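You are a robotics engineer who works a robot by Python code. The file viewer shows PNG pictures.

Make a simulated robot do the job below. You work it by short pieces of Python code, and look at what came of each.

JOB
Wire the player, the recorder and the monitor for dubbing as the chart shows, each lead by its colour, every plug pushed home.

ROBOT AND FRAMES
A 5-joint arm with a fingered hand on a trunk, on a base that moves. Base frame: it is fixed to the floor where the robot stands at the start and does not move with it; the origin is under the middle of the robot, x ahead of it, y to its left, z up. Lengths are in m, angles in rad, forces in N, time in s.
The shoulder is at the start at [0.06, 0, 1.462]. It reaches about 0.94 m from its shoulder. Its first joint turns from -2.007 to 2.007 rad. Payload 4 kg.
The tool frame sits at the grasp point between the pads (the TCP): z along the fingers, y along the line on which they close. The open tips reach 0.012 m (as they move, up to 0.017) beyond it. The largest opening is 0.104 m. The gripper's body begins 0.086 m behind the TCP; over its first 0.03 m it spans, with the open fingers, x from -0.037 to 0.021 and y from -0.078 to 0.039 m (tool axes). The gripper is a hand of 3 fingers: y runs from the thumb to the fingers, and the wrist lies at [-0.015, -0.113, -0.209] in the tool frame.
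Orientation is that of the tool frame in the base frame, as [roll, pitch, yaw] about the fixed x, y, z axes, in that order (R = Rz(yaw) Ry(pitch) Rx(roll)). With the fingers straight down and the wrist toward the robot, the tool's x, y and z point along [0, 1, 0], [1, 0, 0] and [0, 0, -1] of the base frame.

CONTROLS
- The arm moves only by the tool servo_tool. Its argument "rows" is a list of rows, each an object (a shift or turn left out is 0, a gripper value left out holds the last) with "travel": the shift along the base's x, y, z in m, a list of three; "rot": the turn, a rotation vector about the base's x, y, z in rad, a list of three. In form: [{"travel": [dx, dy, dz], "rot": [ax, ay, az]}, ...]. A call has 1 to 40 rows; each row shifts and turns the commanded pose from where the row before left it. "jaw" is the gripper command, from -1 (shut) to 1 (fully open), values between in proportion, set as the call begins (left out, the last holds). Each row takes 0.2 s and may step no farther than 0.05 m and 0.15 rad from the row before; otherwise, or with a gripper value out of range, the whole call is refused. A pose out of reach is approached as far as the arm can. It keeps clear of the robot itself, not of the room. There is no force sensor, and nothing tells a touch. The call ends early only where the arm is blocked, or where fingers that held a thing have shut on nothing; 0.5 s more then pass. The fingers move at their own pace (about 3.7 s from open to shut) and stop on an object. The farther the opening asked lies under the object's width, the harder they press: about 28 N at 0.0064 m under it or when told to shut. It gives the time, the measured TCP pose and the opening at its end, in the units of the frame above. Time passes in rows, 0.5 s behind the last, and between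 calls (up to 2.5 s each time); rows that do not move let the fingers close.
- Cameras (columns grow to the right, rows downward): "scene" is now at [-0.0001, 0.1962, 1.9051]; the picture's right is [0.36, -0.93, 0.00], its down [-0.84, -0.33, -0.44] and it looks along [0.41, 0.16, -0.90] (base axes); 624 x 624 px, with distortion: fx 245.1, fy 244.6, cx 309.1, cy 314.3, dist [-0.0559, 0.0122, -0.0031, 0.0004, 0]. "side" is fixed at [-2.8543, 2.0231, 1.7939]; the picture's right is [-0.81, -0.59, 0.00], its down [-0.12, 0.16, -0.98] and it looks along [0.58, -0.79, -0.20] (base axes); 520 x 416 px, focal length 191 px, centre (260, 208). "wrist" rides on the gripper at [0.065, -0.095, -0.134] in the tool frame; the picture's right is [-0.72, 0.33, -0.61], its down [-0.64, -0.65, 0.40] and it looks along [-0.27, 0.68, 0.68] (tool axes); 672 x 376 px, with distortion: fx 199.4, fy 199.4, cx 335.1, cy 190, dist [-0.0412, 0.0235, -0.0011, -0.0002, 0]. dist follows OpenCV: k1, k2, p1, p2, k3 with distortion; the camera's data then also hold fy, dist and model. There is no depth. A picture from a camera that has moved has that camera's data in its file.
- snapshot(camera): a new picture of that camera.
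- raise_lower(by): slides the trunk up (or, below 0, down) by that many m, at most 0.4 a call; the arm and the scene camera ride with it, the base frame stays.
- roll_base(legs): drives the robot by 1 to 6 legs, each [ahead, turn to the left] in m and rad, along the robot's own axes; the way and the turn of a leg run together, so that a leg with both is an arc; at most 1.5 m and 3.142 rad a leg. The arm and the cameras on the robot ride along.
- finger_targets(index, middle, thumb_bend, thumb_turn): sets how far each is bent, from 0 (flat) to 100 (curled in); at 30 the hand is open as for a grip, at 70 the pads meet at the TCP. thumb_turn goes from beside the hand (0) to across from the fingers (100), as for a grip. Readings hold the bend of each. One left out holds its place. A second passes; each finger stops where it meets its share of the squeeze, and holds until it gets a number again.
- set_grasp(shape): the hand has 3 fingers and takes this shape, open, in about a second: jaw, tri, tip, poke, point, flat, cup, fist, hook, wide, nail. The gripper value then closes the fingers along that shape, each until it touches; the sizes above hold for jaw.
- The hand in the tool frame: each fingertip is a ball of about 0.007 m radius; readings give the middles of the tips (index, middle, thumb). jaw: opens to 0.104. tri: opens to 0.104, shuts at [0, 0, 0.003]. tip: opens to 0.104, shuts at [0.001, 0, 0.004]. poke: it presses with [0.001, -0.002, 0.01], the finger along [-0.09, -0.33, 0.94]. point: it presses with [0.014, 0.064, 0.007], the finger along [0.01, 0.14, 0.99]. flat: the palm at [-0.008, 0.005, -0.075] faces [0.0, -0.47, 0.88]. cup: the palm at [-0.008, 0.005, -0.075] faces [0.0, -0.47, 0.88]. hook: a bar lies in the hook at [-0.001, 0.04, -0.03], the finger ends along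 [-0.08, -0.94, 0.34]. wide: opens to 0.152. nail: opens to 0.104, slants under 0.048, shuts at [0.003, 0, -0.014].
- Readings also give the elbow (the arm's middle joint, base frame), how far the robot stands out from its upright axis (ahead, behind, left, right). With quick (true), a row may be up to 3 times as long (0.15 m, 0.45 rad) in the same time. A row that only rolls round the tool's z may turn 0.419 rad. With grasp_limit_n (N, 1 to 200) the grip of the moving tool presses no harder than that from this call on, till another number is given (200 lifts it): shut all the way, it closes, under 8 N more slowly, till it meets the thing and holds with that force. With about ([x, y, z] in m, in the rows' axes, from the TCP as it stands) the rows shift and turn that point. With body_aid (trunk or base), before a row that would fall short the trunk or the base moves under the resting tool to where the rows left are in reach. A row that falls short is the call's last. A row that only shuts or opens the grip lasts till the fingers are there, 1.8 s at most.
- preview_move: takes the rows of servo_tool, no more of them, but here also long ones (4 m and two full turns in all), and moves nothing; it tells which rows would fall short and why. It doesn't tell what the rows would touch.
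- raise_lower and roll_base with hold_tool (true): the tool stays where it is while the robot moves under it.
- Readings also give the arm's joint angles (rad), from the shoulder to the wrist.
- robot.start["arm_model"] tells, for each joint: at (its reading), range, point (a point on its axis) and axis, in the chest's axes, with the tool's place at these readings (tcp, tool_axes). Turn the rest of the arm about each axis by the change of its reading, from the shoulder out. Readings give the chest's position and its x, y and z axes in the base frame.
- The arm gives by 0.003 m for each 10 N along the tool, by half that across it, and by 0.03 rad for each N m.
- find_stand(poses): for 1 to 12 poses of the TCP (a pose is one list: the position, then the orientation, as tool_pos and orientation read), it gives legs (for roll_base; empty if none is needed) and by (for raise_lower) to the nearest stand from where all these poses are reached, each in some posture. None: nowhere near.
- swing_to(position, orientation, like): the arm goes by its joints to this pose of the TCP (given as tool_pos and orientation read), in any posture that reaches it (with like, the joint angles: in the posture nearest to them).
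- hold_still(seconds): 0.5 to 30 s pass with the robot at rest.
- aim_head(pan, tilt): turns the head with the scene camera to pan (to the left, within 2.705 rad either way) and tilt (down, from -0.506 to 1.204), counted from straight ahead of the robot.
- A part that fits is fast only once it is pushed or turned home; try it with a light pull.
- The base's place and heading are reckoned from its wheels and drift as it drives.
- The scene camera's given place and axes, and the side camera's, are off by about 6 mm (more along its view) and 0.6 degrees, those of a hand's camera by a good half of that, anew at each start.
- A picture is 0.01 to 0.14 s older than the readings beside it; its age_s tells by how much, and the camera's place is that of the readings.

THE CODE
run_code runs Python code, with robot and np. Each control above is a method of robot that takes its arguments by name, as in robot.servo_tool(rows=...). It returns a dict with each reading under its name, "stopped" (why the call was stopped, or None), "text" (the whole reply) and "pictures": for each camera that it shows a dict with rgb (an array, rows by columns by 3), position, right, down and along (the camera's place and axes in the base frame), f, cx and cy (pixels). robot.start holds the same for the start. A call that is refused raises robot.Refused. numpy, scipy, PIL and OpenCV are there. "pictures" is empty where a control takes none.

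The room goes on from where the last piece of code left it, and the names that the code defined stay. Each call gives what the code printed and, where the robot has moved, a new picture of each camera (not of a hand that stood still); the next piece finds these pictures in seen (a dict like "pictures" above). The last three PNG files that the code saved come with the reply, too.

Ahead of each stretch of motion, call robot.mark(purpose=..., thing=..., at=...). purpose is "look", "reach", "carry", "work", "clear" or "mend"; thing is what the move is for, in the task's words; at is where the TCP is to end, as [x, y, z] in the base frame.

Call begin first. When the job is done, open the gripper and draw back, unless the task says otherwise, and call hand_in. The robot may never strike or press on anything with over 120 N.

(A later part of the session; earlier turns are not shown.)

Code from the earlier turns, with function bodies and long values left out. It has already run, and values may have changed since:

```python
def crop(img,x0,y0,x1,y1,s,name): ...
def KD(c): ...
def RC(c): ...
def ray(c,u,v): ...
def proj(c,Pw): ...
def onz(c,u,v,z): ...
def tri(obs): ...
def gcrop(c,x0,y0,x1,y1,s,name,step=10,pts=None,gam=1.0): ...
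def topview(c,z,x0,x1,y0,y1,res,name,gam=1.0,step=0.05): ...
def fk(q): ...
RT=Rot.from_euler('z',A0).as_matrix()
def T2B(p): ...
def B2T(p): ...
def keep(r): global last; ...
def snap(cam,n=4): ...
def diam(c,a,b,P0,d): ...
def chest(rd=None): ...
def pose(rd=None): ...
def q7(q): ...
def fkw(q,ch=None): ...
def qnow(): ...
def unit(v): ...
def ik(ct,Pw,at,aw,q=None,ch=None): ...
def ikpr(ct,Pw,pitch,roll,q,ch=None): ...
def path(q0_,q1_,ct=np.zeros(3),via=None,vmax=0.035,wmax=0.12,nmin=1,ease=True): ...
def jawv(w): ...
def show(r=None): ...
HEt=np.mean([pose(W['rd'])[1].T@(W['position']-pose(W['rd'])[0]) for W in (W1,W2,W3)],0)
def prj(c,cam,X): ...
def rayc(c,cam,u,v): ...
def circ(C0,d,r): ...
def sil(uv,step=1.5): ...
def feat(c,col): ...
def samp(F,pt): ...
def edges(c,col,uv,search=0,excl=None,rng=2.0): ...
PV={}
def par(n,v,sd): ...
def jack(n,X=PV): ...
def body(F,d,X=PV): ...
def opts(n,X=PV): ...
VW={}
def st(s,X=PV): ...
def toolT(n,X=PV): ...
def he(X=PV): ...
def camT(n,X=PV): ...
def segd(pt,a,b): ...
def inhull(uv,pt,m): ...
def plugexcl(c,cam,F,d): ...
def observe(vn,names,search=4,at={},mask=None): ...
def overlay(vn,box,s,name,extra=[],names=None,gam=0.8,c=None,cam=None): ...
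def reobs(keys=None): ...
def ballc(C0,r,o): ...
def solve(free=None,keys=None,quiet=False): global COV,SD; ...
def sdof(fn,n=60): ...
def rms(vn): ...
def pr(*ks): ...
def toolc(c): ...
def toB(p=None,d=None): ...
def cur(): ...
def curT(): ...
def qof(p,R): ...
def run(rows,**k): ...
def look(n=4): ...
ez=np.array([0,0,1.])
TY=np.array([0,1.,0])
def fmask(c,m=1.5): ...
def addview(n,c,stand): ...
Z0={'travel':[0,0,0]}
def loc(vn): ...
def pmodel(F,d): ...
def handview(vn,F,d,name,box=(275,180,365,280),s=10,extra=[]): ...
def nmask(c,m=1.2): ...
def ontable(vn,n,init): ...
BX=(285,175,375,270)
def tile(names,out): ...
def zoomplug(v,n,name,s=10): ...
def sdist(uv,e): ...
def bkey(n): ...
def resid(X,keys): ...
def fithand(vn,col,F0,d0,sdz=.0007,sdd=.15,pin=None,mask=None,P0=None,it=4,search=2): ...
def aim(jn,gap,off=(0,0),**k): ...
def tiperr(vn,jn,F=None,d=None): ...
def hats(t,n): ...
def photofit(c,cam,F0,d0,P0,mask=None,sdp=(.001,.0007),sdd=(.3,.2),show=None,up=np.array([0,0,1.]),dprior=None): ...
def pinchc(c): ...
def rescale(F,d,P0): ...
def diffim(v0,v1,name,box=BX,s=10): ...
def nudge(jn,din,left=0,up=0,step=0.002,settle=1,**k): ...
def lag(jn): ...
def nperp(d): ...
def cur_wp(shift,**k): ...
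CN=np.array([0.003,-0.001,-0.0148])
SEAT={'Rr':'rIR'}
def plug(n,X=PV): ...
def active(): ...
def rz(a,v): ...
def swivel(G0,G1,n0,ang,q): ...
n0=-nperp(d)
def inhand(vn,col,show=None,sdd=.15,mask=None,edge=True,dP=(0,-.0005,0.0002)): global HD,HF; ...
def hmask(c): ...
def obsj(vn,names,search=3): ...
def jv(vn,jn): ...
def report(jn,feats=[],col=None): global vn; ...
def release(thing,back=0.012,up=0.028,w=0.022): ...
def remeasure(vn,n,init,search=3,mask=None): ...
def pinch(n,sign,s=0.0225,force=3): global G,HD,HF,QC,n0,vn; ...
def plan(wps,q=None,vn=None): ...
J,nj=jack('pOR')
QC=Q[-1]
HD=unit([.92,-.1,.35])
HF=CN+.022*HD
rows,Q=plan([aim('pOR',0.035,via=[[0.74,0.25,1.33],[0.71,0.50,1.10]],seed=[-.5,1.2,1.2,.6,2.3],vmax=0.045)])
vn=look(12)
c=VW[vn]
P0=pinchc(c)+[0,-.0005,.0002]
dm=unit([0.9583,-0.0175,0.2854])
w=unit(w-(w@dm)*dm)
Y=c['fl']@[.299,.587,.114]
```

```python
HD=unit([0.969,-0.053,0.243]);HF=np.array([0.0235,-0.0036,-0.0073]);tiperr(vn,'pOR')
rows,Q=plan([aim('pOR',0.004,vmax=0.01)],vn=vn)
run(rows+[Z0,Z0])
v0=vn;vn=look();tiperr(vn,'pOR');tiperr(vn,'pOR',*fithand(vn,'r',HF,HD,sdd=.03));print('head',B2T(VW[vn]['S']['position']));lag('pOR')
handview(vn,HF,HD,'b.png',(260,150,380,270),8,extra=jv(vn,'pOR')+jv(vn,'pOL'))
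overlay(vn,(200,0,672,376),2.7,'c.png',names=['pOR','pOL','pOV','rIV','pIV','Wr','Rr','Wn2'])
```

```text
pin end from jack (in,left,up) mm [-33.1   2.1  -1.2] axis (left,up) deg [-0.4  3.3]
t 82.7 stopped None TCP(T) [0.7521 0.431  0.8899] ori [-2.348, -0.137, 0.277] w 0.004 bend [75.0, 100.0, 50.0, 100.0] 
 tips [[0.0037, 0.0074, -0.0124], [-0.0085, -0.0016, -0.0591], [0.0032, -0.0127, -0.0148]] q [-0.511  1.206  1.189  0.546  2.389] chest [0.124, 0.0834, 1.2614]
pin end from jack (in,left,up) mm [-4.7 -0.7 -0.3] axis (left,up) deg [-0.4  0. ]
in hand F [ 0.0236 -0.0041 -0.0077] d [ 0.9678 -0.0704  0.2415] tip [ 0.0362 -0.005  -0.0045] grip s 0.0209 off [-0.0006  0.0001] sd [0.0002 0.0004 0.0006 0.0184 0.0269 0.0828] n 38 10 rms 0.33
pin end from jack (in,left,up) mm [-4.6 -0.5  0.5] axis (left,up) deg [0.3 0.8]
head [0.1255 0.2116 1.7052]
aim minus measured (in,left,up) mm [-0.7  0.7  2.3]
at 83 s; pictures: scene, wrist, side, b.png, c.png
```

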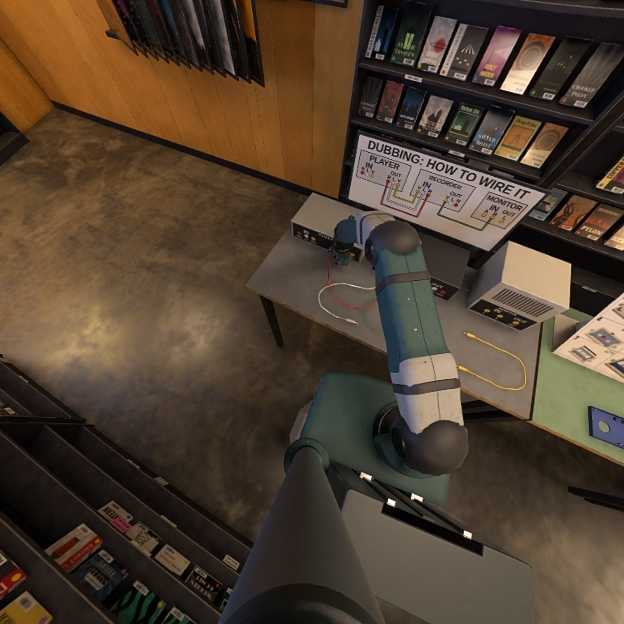

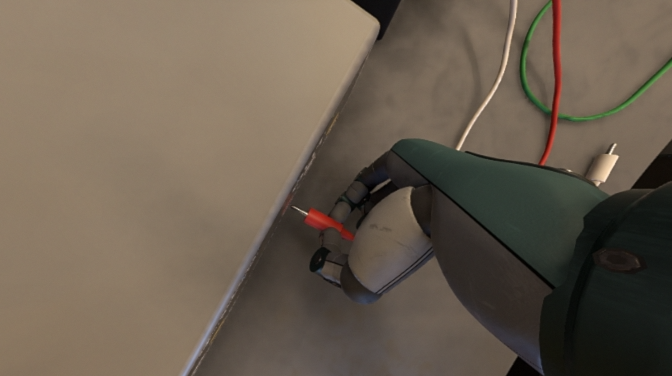

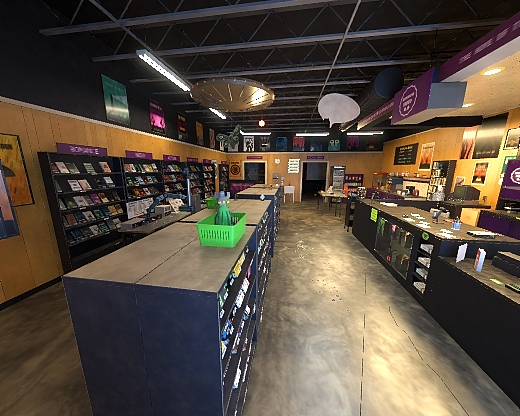

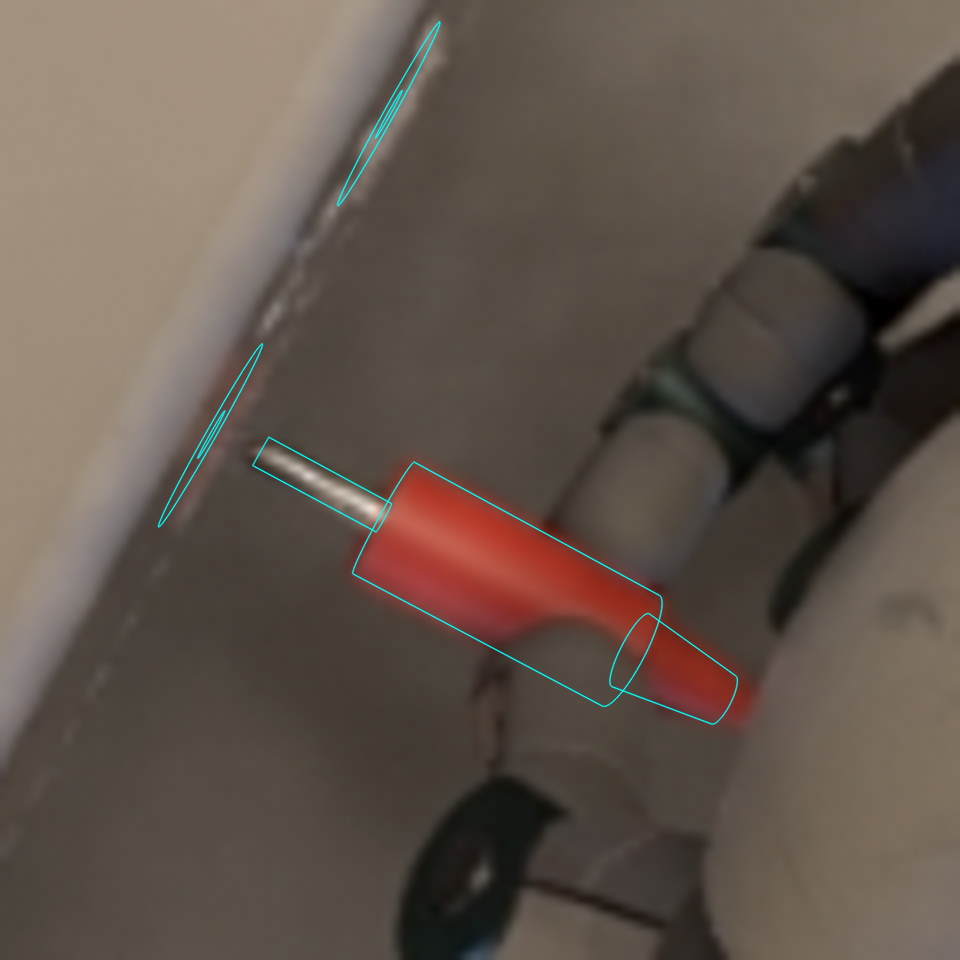

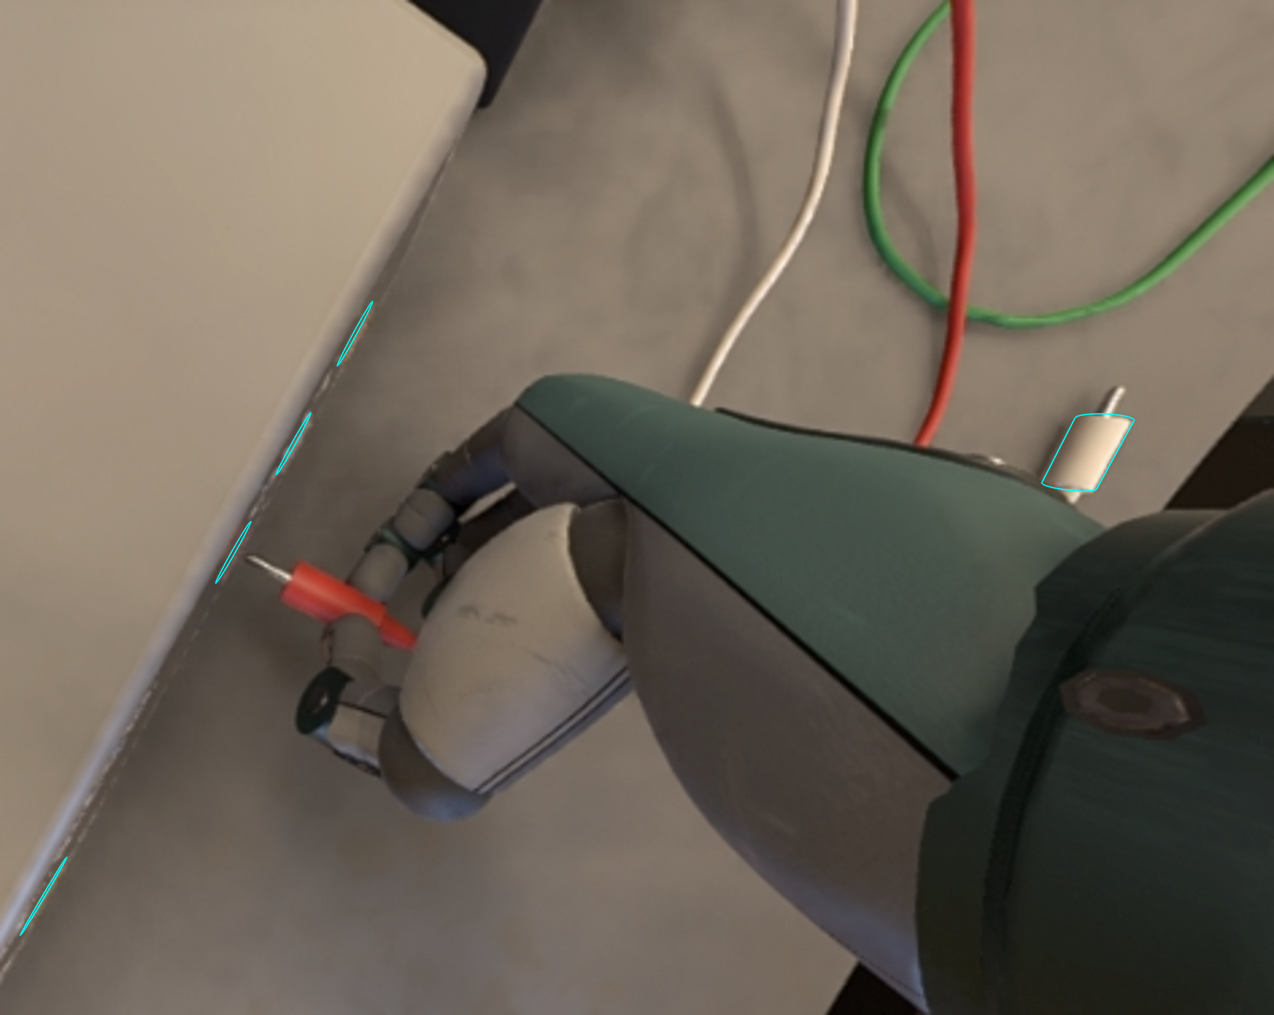

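```python
robot.mark(purpose='work',thing='red plug into player OUT RIGHT',at=toB(J-0.022*nj).tolist())
nudge('pOR',0.0105,0.0005,-0.0003,step=0.003)
v0=vn;report('pOR');lag('pOR');diffim(v0,vn,'a.png',(280,180,390,295),7)
```

```text
t 83.8 stopped None TCP(T) [0.7615 0.4305 0.8905] ori [-2.35, -0.139, 0.273] w 0.004 bend [75.0, 100.0, 50.0, 100.0] 
 tips [[0.0037, 0.0074, -0.0124], [-0.0085, -0.0016, -0.0591], [0.0019, -0.0132, -0.0151]] q [-0.504  1.225  1.147  0.569  2.382] chest [0.1237, 0.0834, 1.2614]
pin end from jack (in,left,up) mm [ 3.5 -2.  -0.3] axis (left,up) deg [-0.4  0.1]
head [0.1251 0.2117 1.7051]
aim minus measured (in,left,up) mm [2.  2.2 1.9]
at 84 s; pictures: scene, wrist, side, b.png, a.png
```

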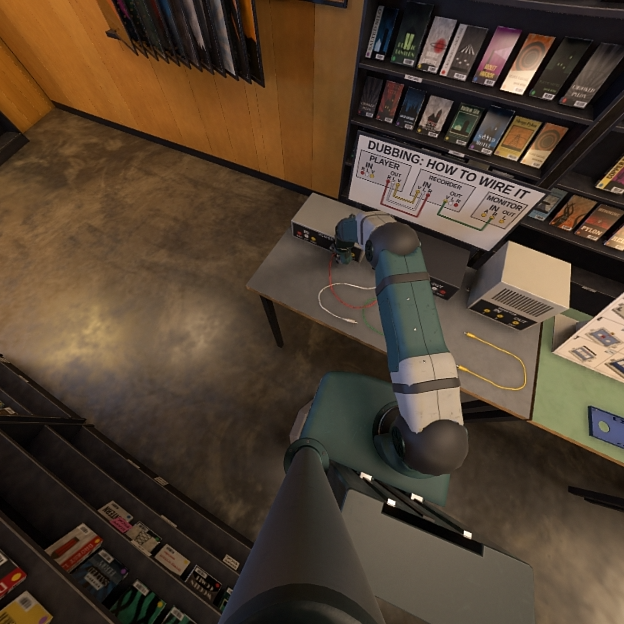

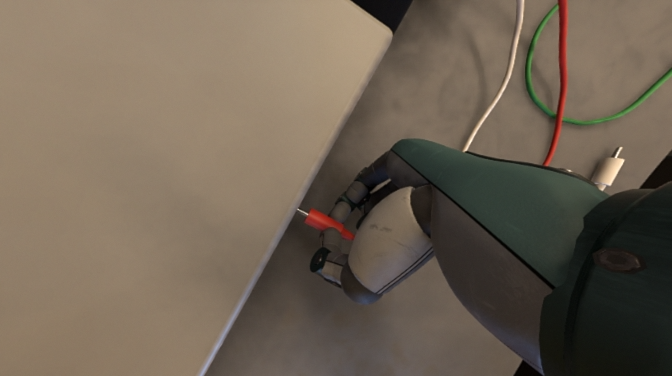

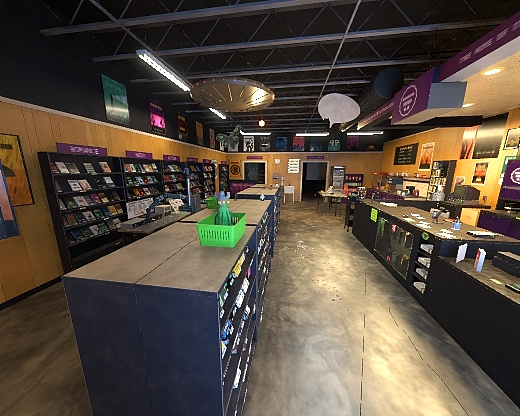

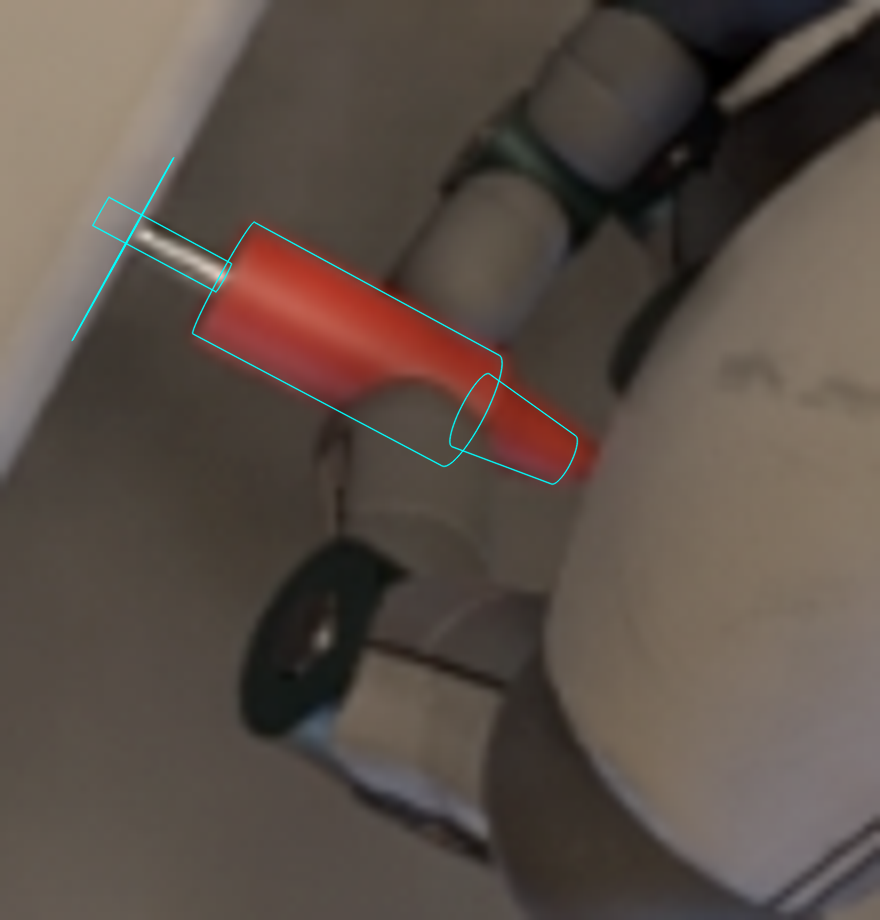

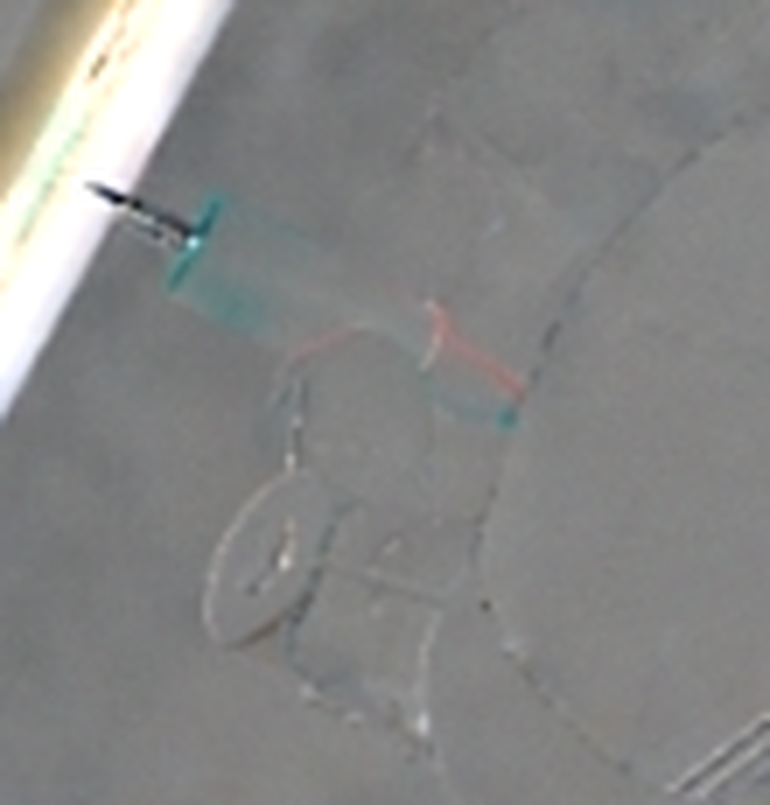

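```python
nudge('pOR',0.008,0.001,0,step=0.0027)
report('pOR');lag('pOR');diffim(v0,vn,'a.png',(280,180,390,295),7)
```

```text
t 84.7 stopped None TCP(T) [0.7665 0.4317 0.8894] ori [-2.351, -0.139, 0.274] w 0.004 bend [75.0, 100.0, 50.0, 100.0] 
 tips [[0.0036, 0.0089, -0.0137], [-0.0085, -0.0016, -0.0591], [0.0015, -0.0118, -0.0148]] q [-0.499  1.248  1.101  0.593  2.377] chest [0.1216, 0.0827, 1.2613]
pin end from jack (in,left,up) mm [10.  -0.3 -1.2] axis (left,up) deg [-0.5  0.2]
head [0.1239 0.2115 1.7052]
aim minus measured (in,left,up) mm [3.6 2.4 2.7]
at 85 s; pictures: scene, wrist, side, b.png, a.png
```

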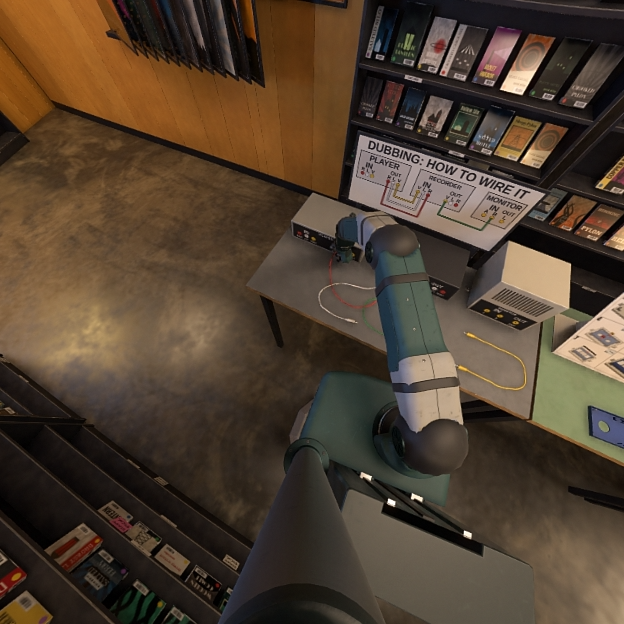

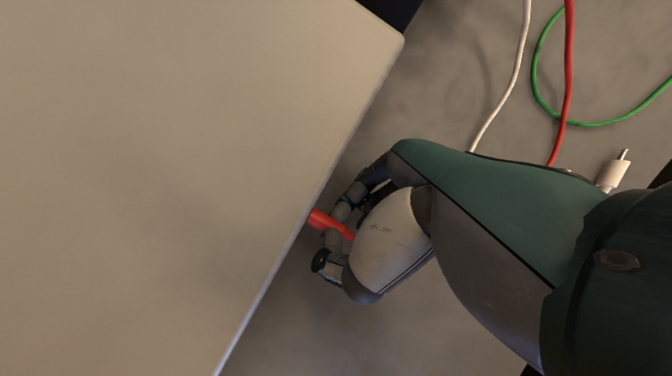

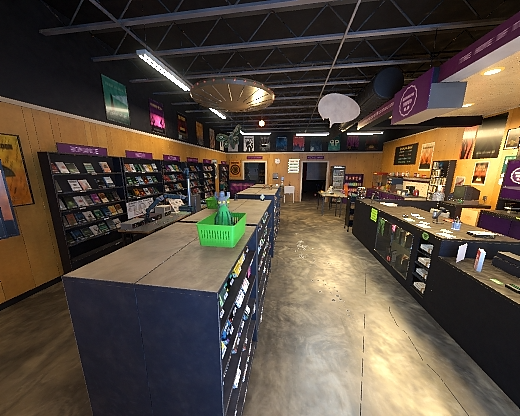

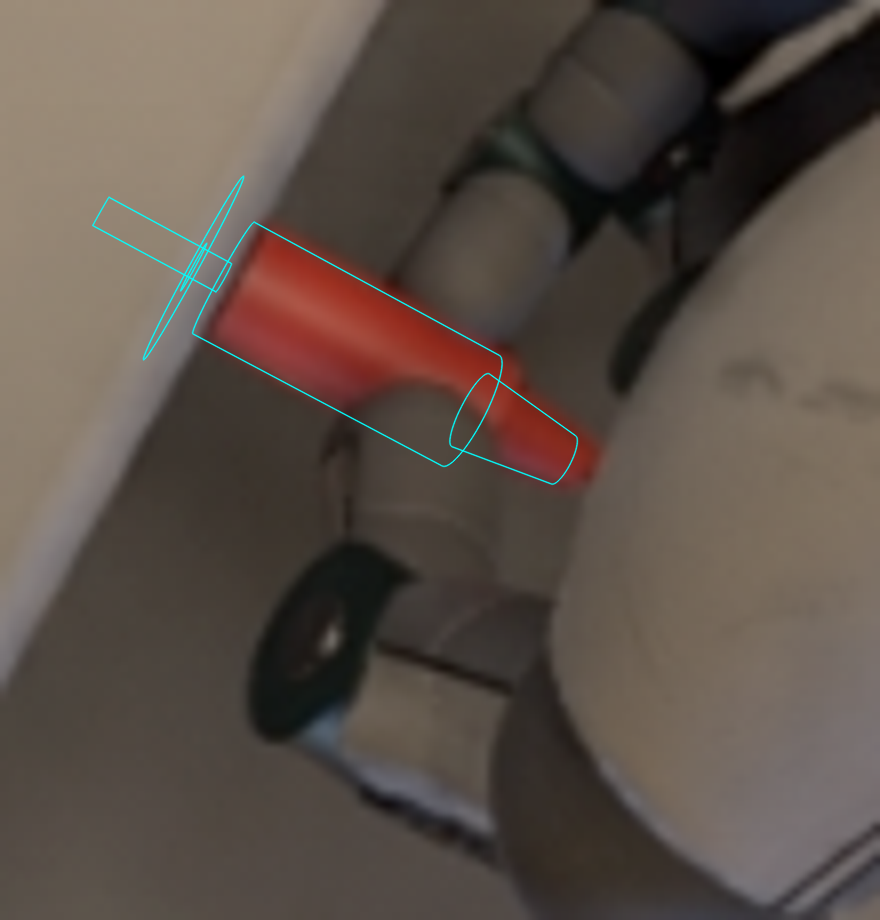

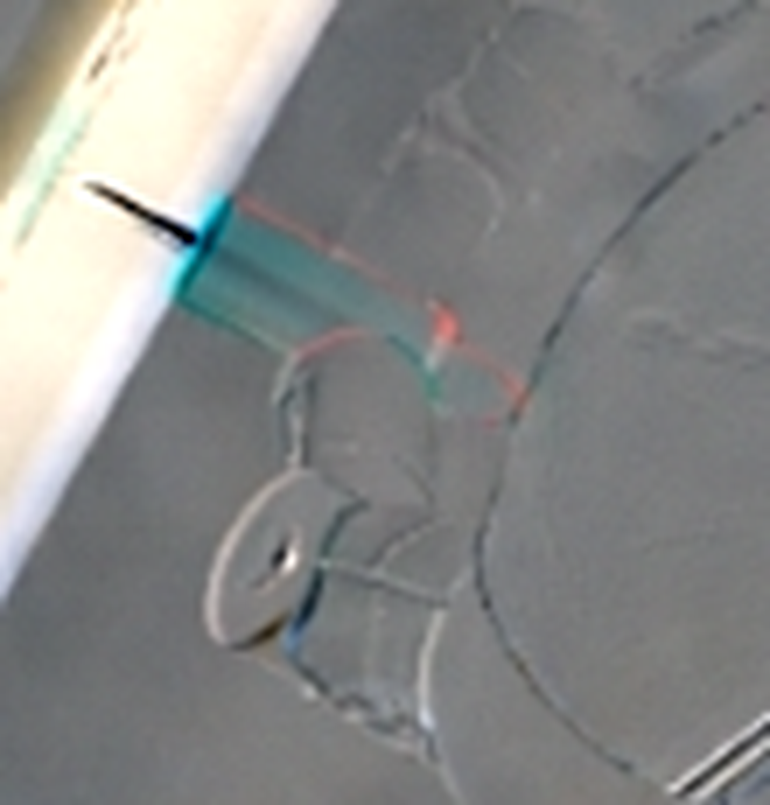

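```python
def depthA(vn,jn,col,back):
    c=VW[vn];J,n=jack(jn);l=np.cross(ez,n);cam=camT(vn)
    Bx=prj(c,cam,np.array([J+a*l+b*n+h*ez for a in(-.04,.04) for b in(-.001,.04) for h in(.053,-.01)]))
    m=nmask(c);F,d=fithand(vn,col,HF-back*HD,HD,sdd=.03,mask=lambda p:m(p)|inhull(Bx,p,2.5),search=3);tiperr(vn,jn,F,d)
    handview(vn,F,d,'b.png',(280,180,390,295),8,extra=jv(vn,jn))
nudge('pOR',0.0105,0,0,step=0.0027)
report('pOR');lag('pOR');depthA(vn,'pOR','r',.004)
```

```text
t 85.8 stopped None TCP(T) [0.7742 0.4324 0.8894] ori [-2.351, -0.137, 0.275] w 0.0043 bend [75.0, 100.0, 50.0, 100.0] 
 tips [[0.0036, 0.0089, -0.0137], [-0.0085, -0.0016, -0.0591], [0.0001, -0.0117, -0.0161]] q [-0.492  1.267  1.059  0.62   2.372] chest [0.1211, 0.0823, 1.2613]
pin end from jack (in,left,up) mm [17.9 -0.1  0.3] axis (left,up) deg [-0.6  0.1]
head [0.123  0.2114 1.7052]
aim minus measured (in,left,up) mm [6.3 1.9 0.9]
in hand F [ 0.0197 -0.0039 -0.0093] d [ 0.9677 -0.0747  0.2408] tip [ 0.0323 -0.0049 -0.0062] grip s 0.0185 off [-0.0018  0.0003] sd [0.0005 0.0006 0.0008 0.0267 0.0295 0.1305] n 13 7 rms 0.47
pin end from jack (in,left,up) mm [13.7 -0.2  1.7] axis (left,up) deg [0.2 1.1]
at 86 s; pictures: scene, wrist, side, b.png
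```

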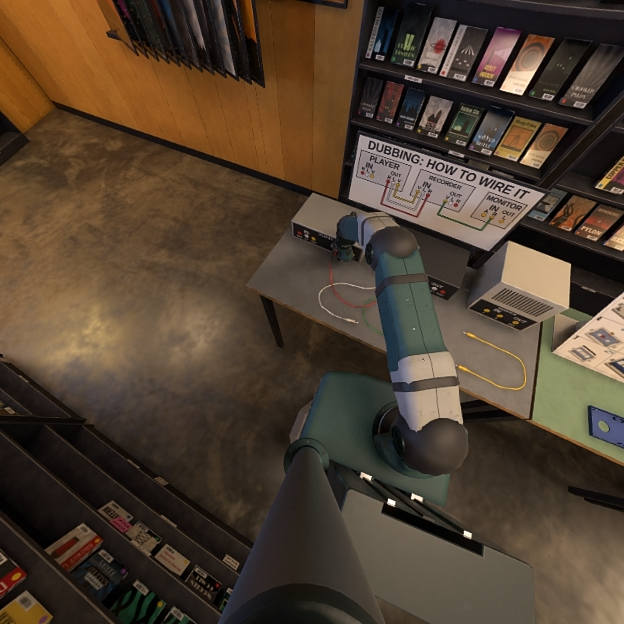

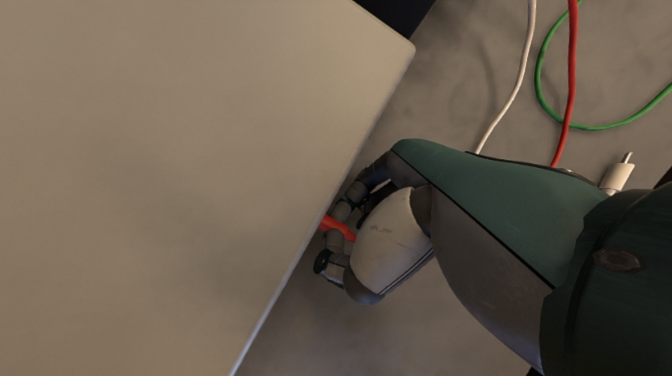

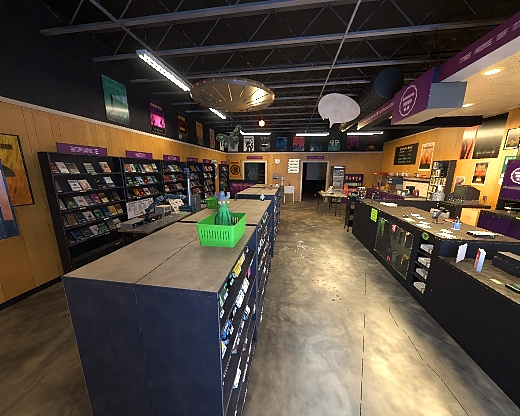

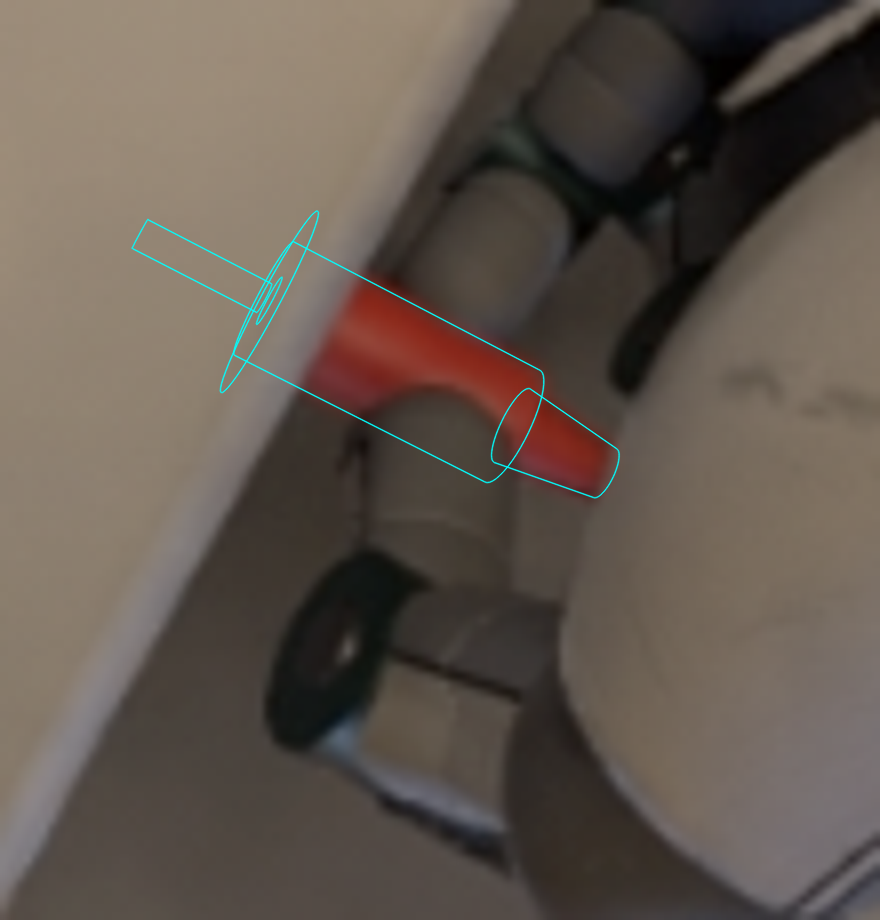

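```python
nudge('pOR',-0.011,-0.001,0,step=0.004)
report('pOR');lag('pOR');depthA(vn,'pOR','r',.002)
F,d=plug('Wn2');G=F-0.0225*d
q,e=ik(CN,toB(G),TY,toB(d=nperp(d)),q=np.array([-.5,1.,1.7,1.2,-2.5]));p,R,pts=fkw(q);print(q,e,RT.T@R,B2T(pts[3]),B2T(p+R@HEt))
```

```text
t 86.7 stopped None TCP(T) [0.7737 0.432  0.89  ] ori [-2.347, -0.141, 0.272] w 0.004 bend [75.0, 100.0, 50.0, 100.0] 
 tips [[0.0036, 0.0089, -0.0137], [-0.0085, -0.0016, -0.0591], [0.0019, -0.0121, -0.0153]] q [-0.497  1.248  1.096  0.595  2.377] chest [0.1234, 0.0835, 1.2619]
pin end from jack (in,left,up) mm [14.8  0.2  0.1] axis (left,up) deg [-0.6  0.2]
head [0.1269 0.2117 1.7051]
aim minus measured (in,left,up) mm [-1.9  0.7  1.2]
in hand F [ 0.0212 -0.0041 -0.0088] d [ 0.9681 -0.0605  0.2431] tip [ 0.0338 -0.0049 -0.0057] grip s 0.0192 off [-0.002   0.0003] sd [0.0004 0.0005 0.0007 0.0214 0.0291 0.1046] n 17 10 rms 0.51
pin end from jack (in,left,up) mm [12.3  0.1  1.3] axis (left,up) deg [-0.3  0.5]
[-0.5813  1.2642  1.3789  1.263  -2.4736] 2.455607482691537e-16 [[ 0.1554 -0.9851  0.0738]
 [-0.89   -0.1721 -0.4224]
 [ 0.4287 -0.     -0.9034]] [0.6218 0.3655 1.0349] [0.6224 0.2599 1.0013]
at 87 s; pictures: scene, wrist, side, b.png
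```

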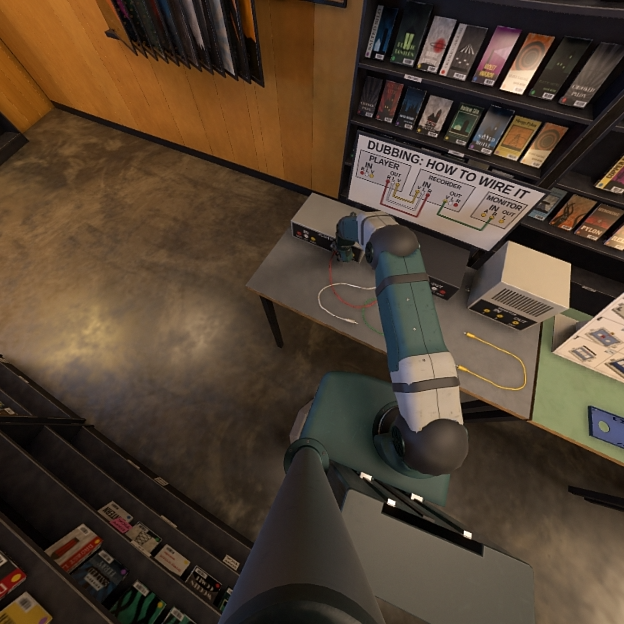

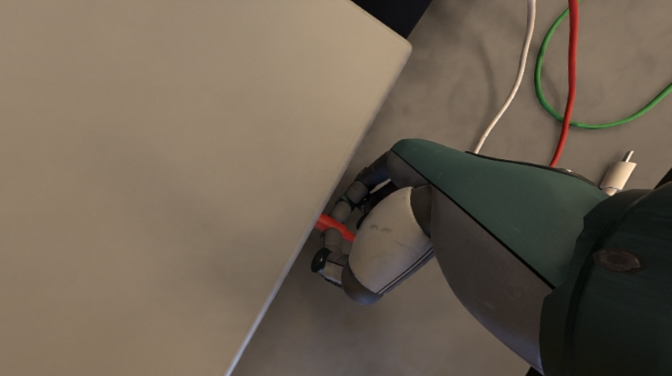

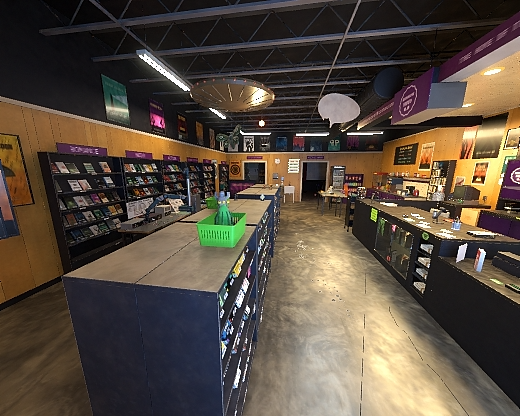

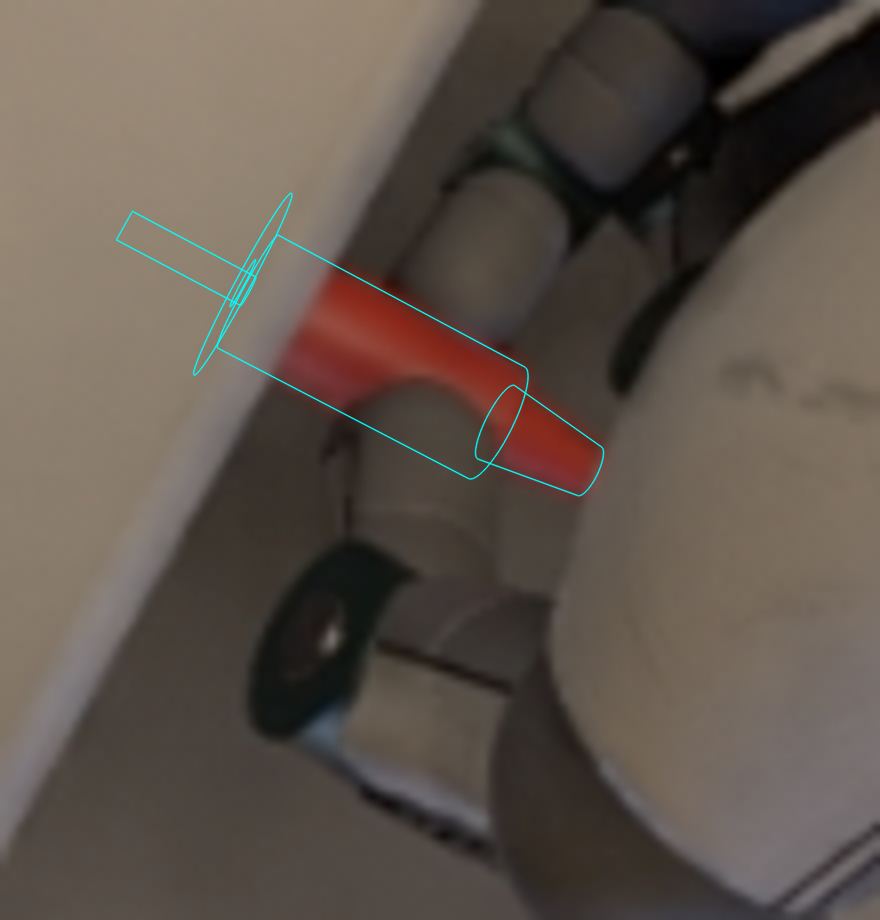

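```python
par('Rp',[0,0,0],[.005,.06,.06]);SEAT['Rp']='pOR'
release('red plug in player OUT RIGHT',back=0.008,up=0.032)
robot.mark(purpose='reach',thing='white lead, second plug',at=toB(G).tolist())
rows,Q=plan([dict(ct=CN,P=G-0.006*d+[0,0,0.042],at=TY,aw=nperp(d),via=[[0.72,0.38,1.04],[0.55,0.27,1.0]],seed=q,wmax=.149,ease=False)]);print(len(rows),Q[-1])
run(rows+[Z0])
vn=look()
overlay(vn,(100,0,560,376),2.7,'c.png',names=['Wn2','Gn'])
gcrop(VW[vn]['S'],290,210,490,380,5,'b.png',step=20,gam=.8)
```

```text
t 88.6 stopped None TCP(T) [0.7534 0.4085 0.9102] ori [-2.355, -0.139, 0.274] w 0.0223 bend [72.0, 93.0, 50.0, 100.0] 
 tips [[0.0021, 0.0182, -0.0141], [-0.0087, -0.0046, -0.0468], [0.0021, -0.0197, -0.0154]] q [-0.483  1.129  1.278  0.538  2.363] chest [0.1229, 0.0833, 1.2619]
36 [-0.5931  1.169   1.4313  1.3132 -2.4558]
t 96.5 stopped None TCP(T) [0.5263 0.2515 0.8973] ori [-3.141, -0.46, -0.914] w 0.0223 bend [72.0, 93.0, 50.0, 100.0] 
 tips [[0.0021, 0.0182, -0.0141], [-0.0087, -0.0046, -0.0468], [0.0021, -0.0197, -0.0154]] q [-0.599  1.166  1.431  1.319 -2.454] chest [0.1238, 0.084, 1.262]
at 96 s; pictures: scene, wrist, side, c.png, b.png
```

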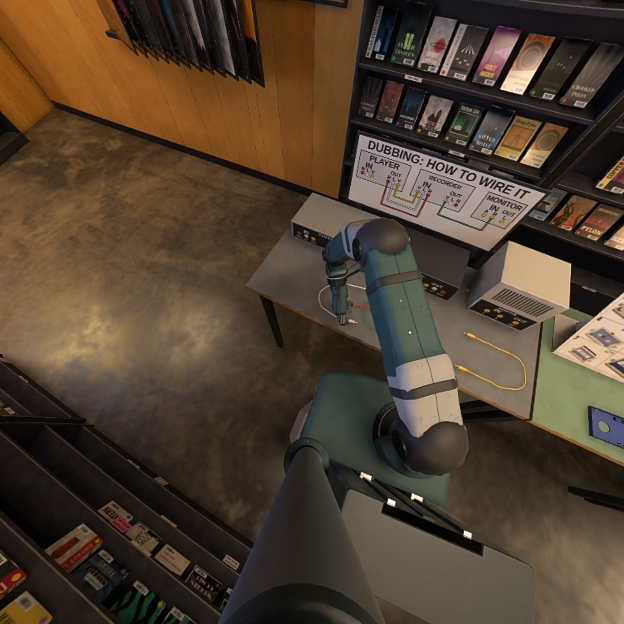

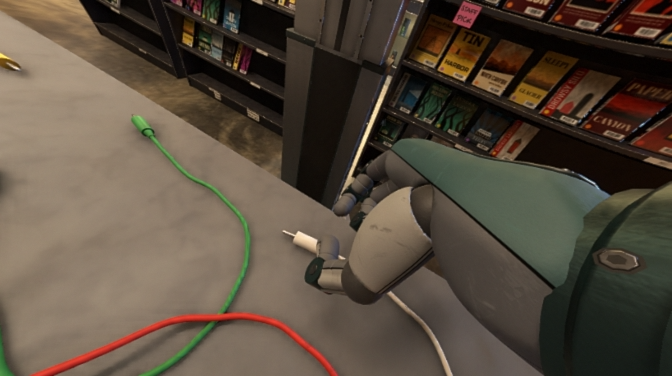

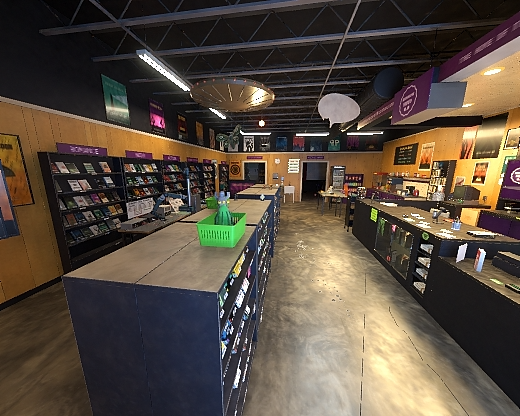

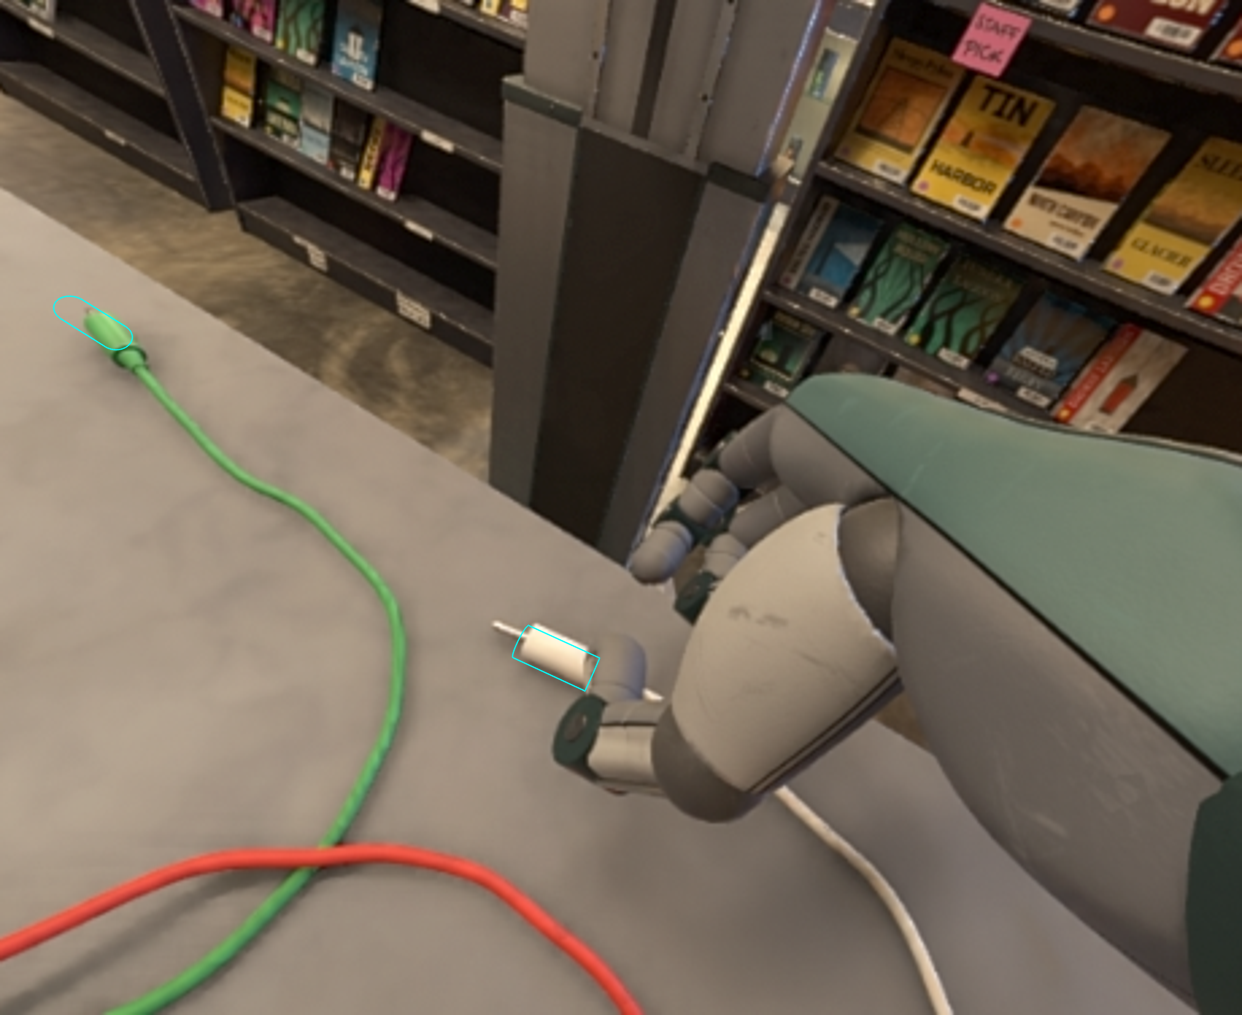

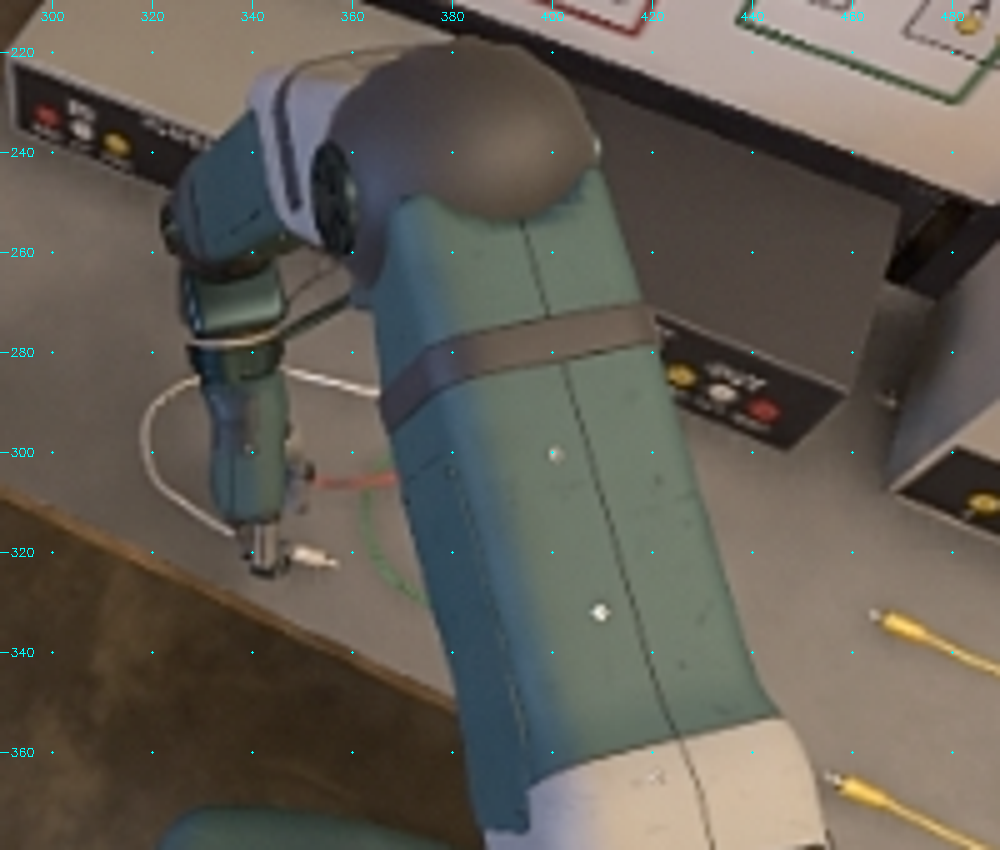

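```python
remeasure(vn,'Wn3',PV['Wn2']);rms(vn)
pinch('Wn3',1,s=0.022,force=4)
```

```text
Wn3 [ 0.5296  0.2275 -1.3888] [0.0004 0.0003 0.038 ]
Wn3:0.42(32)
t 98.0 stopped None TCP(T) [0.5289 0.2455 0.8535] ori [3.137, -0.434, -0.903] w 0.0223 bend [72.0, 93.0, 50.0, 100.0] 
 tips [[0.0021, 0.0182, -0.0141], [-0.0087, -0.0046, -0.0468], [0.0021, -0.0197, -0.0154]] q [-0.581  1.26   1.379  1.265 -2.487] chest [0.1239, 0.0839, 1.2621]
t 99.3 stopped None TCP(T) [0.529  0.2456 0.8533] ori [3.139, -0.438, -0.904] w 0.0083 bend [75.0, 95.0, 50.0, 100.0] 
 tips [[0.003, 0.0086, -0.0143], [-0.0097, -0.0033, -0.0502], [0.003, -0.0132, -0.0162]] q [-0.581  1.262  1.379  1.265 -2.482] chest [0.1238, 0.084, 1.262]
pinch error [ 0.0018 -0.0017  0.0017]
in hand F [ 0.0225 -0.0032 -0.0053] d [ 0.907  -0.0475  0.4185] tip [ 0.0343 -0.0038  0.0001] grip s 0.0216 off [-0.0005  0.0002] sd [0.0002 0.0004 0.0007 0.0205 0.0286 0.0953] n 33 13 rms 0.49
at 99 s; pictures: scene, wrist, side, a.png
```

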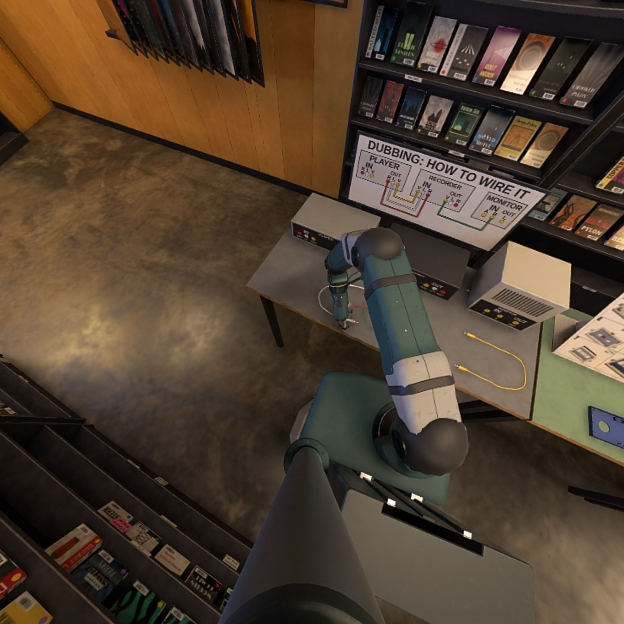

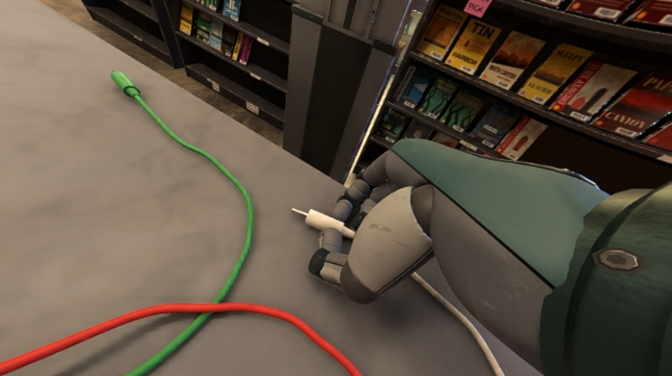

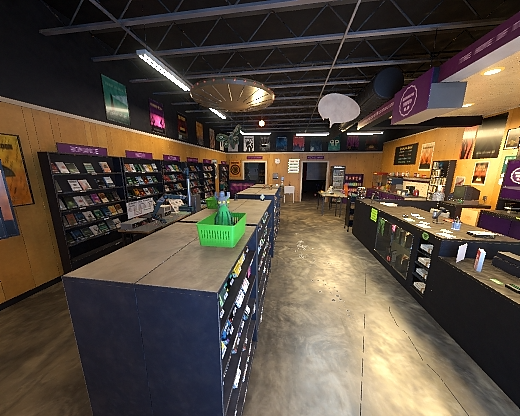

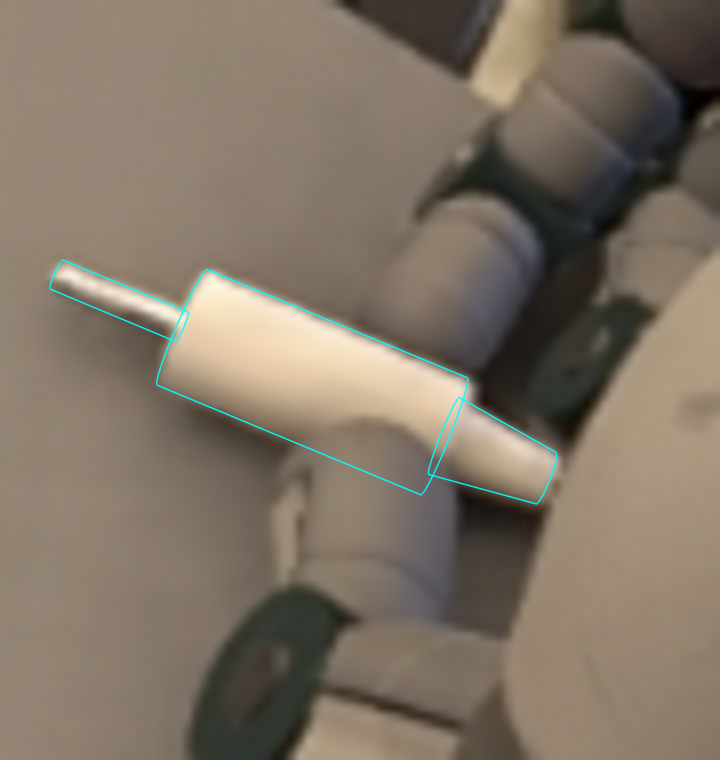

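```python
J,nj=jack('pOL');vg=vn
robot.mark(purpose='carry',thing='white lead, plug for player OUT LEFT',at=toB(J-0.022*nj).tolist())
HD=unit([.92,-.1,.37]);HF=CN+.0215*HD
rows,Q=plan([dict(ct=CN,P=G+[0,0.003,0.02],at=TY,aw=n0,vmax=0.011),aim('pOL',0.04,(0,0.012),via=[[0.51,0.33,1.02],[0.53,0.56,1.08],[0.70,0.42,1.06]],seed=[-.5,1.2,1.2,.6,2.3],wmax=.149,ease=False)],q=QC);print(len(rows),Q[-1])
for q in Q[::3]:
    p,R,_=fkw(q);print(B2T(p+R@CN),B2T(R@HD))
```

```text
40 [-0.5106  1.0496  1.5375  0.2625  2.5171]
[0.5256 0.2492 0.8665] [ 0.2784 -0.9587  0.0587]
[0.5257 0.2647 0.8977] [ 0.2036 -0.9701  0.1323]
[0.5308 0.3047 0.9299] [-0.0787 -0.9596  0.2701]
[0.5422 0.3436 0.9602] [-0.411  -0.8591  0.3049]
[0.5583 0.3766 0.988 ] [-0.7239 -0.6447  0.2456]
[0.5766 0.4005 1.0122] [-0.9397 -0.32    0.1207]
[0.5948 0.4145 1.0312] [-0.9969  0.0727 -0.0295]
[0.6117 0.4196 1.0432] [-0.8711  0.4631 -0.1634]
[0.6273 0.4179 1.0468] [-0.5824  0.7741 -0.2484]
[0.6423 0.4121 1.0411] [-0.1885  0.9448 -0.2681]
[0.6579 0.4043 1.0259] [ 0.2328  0.9458 -0.2264]
[0.675  0.3965 1.0014] [ 0.6044  0.7833 -0.1452]
[0.6935 0.3906 0.9684] [ 0.8674  0.494  -0.059 ]
[0.7118 0.3887 0.9277] [ 0.9907  0.1358 -0.0052]
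at 99 s; pictures: none, as the robot has not moved
```

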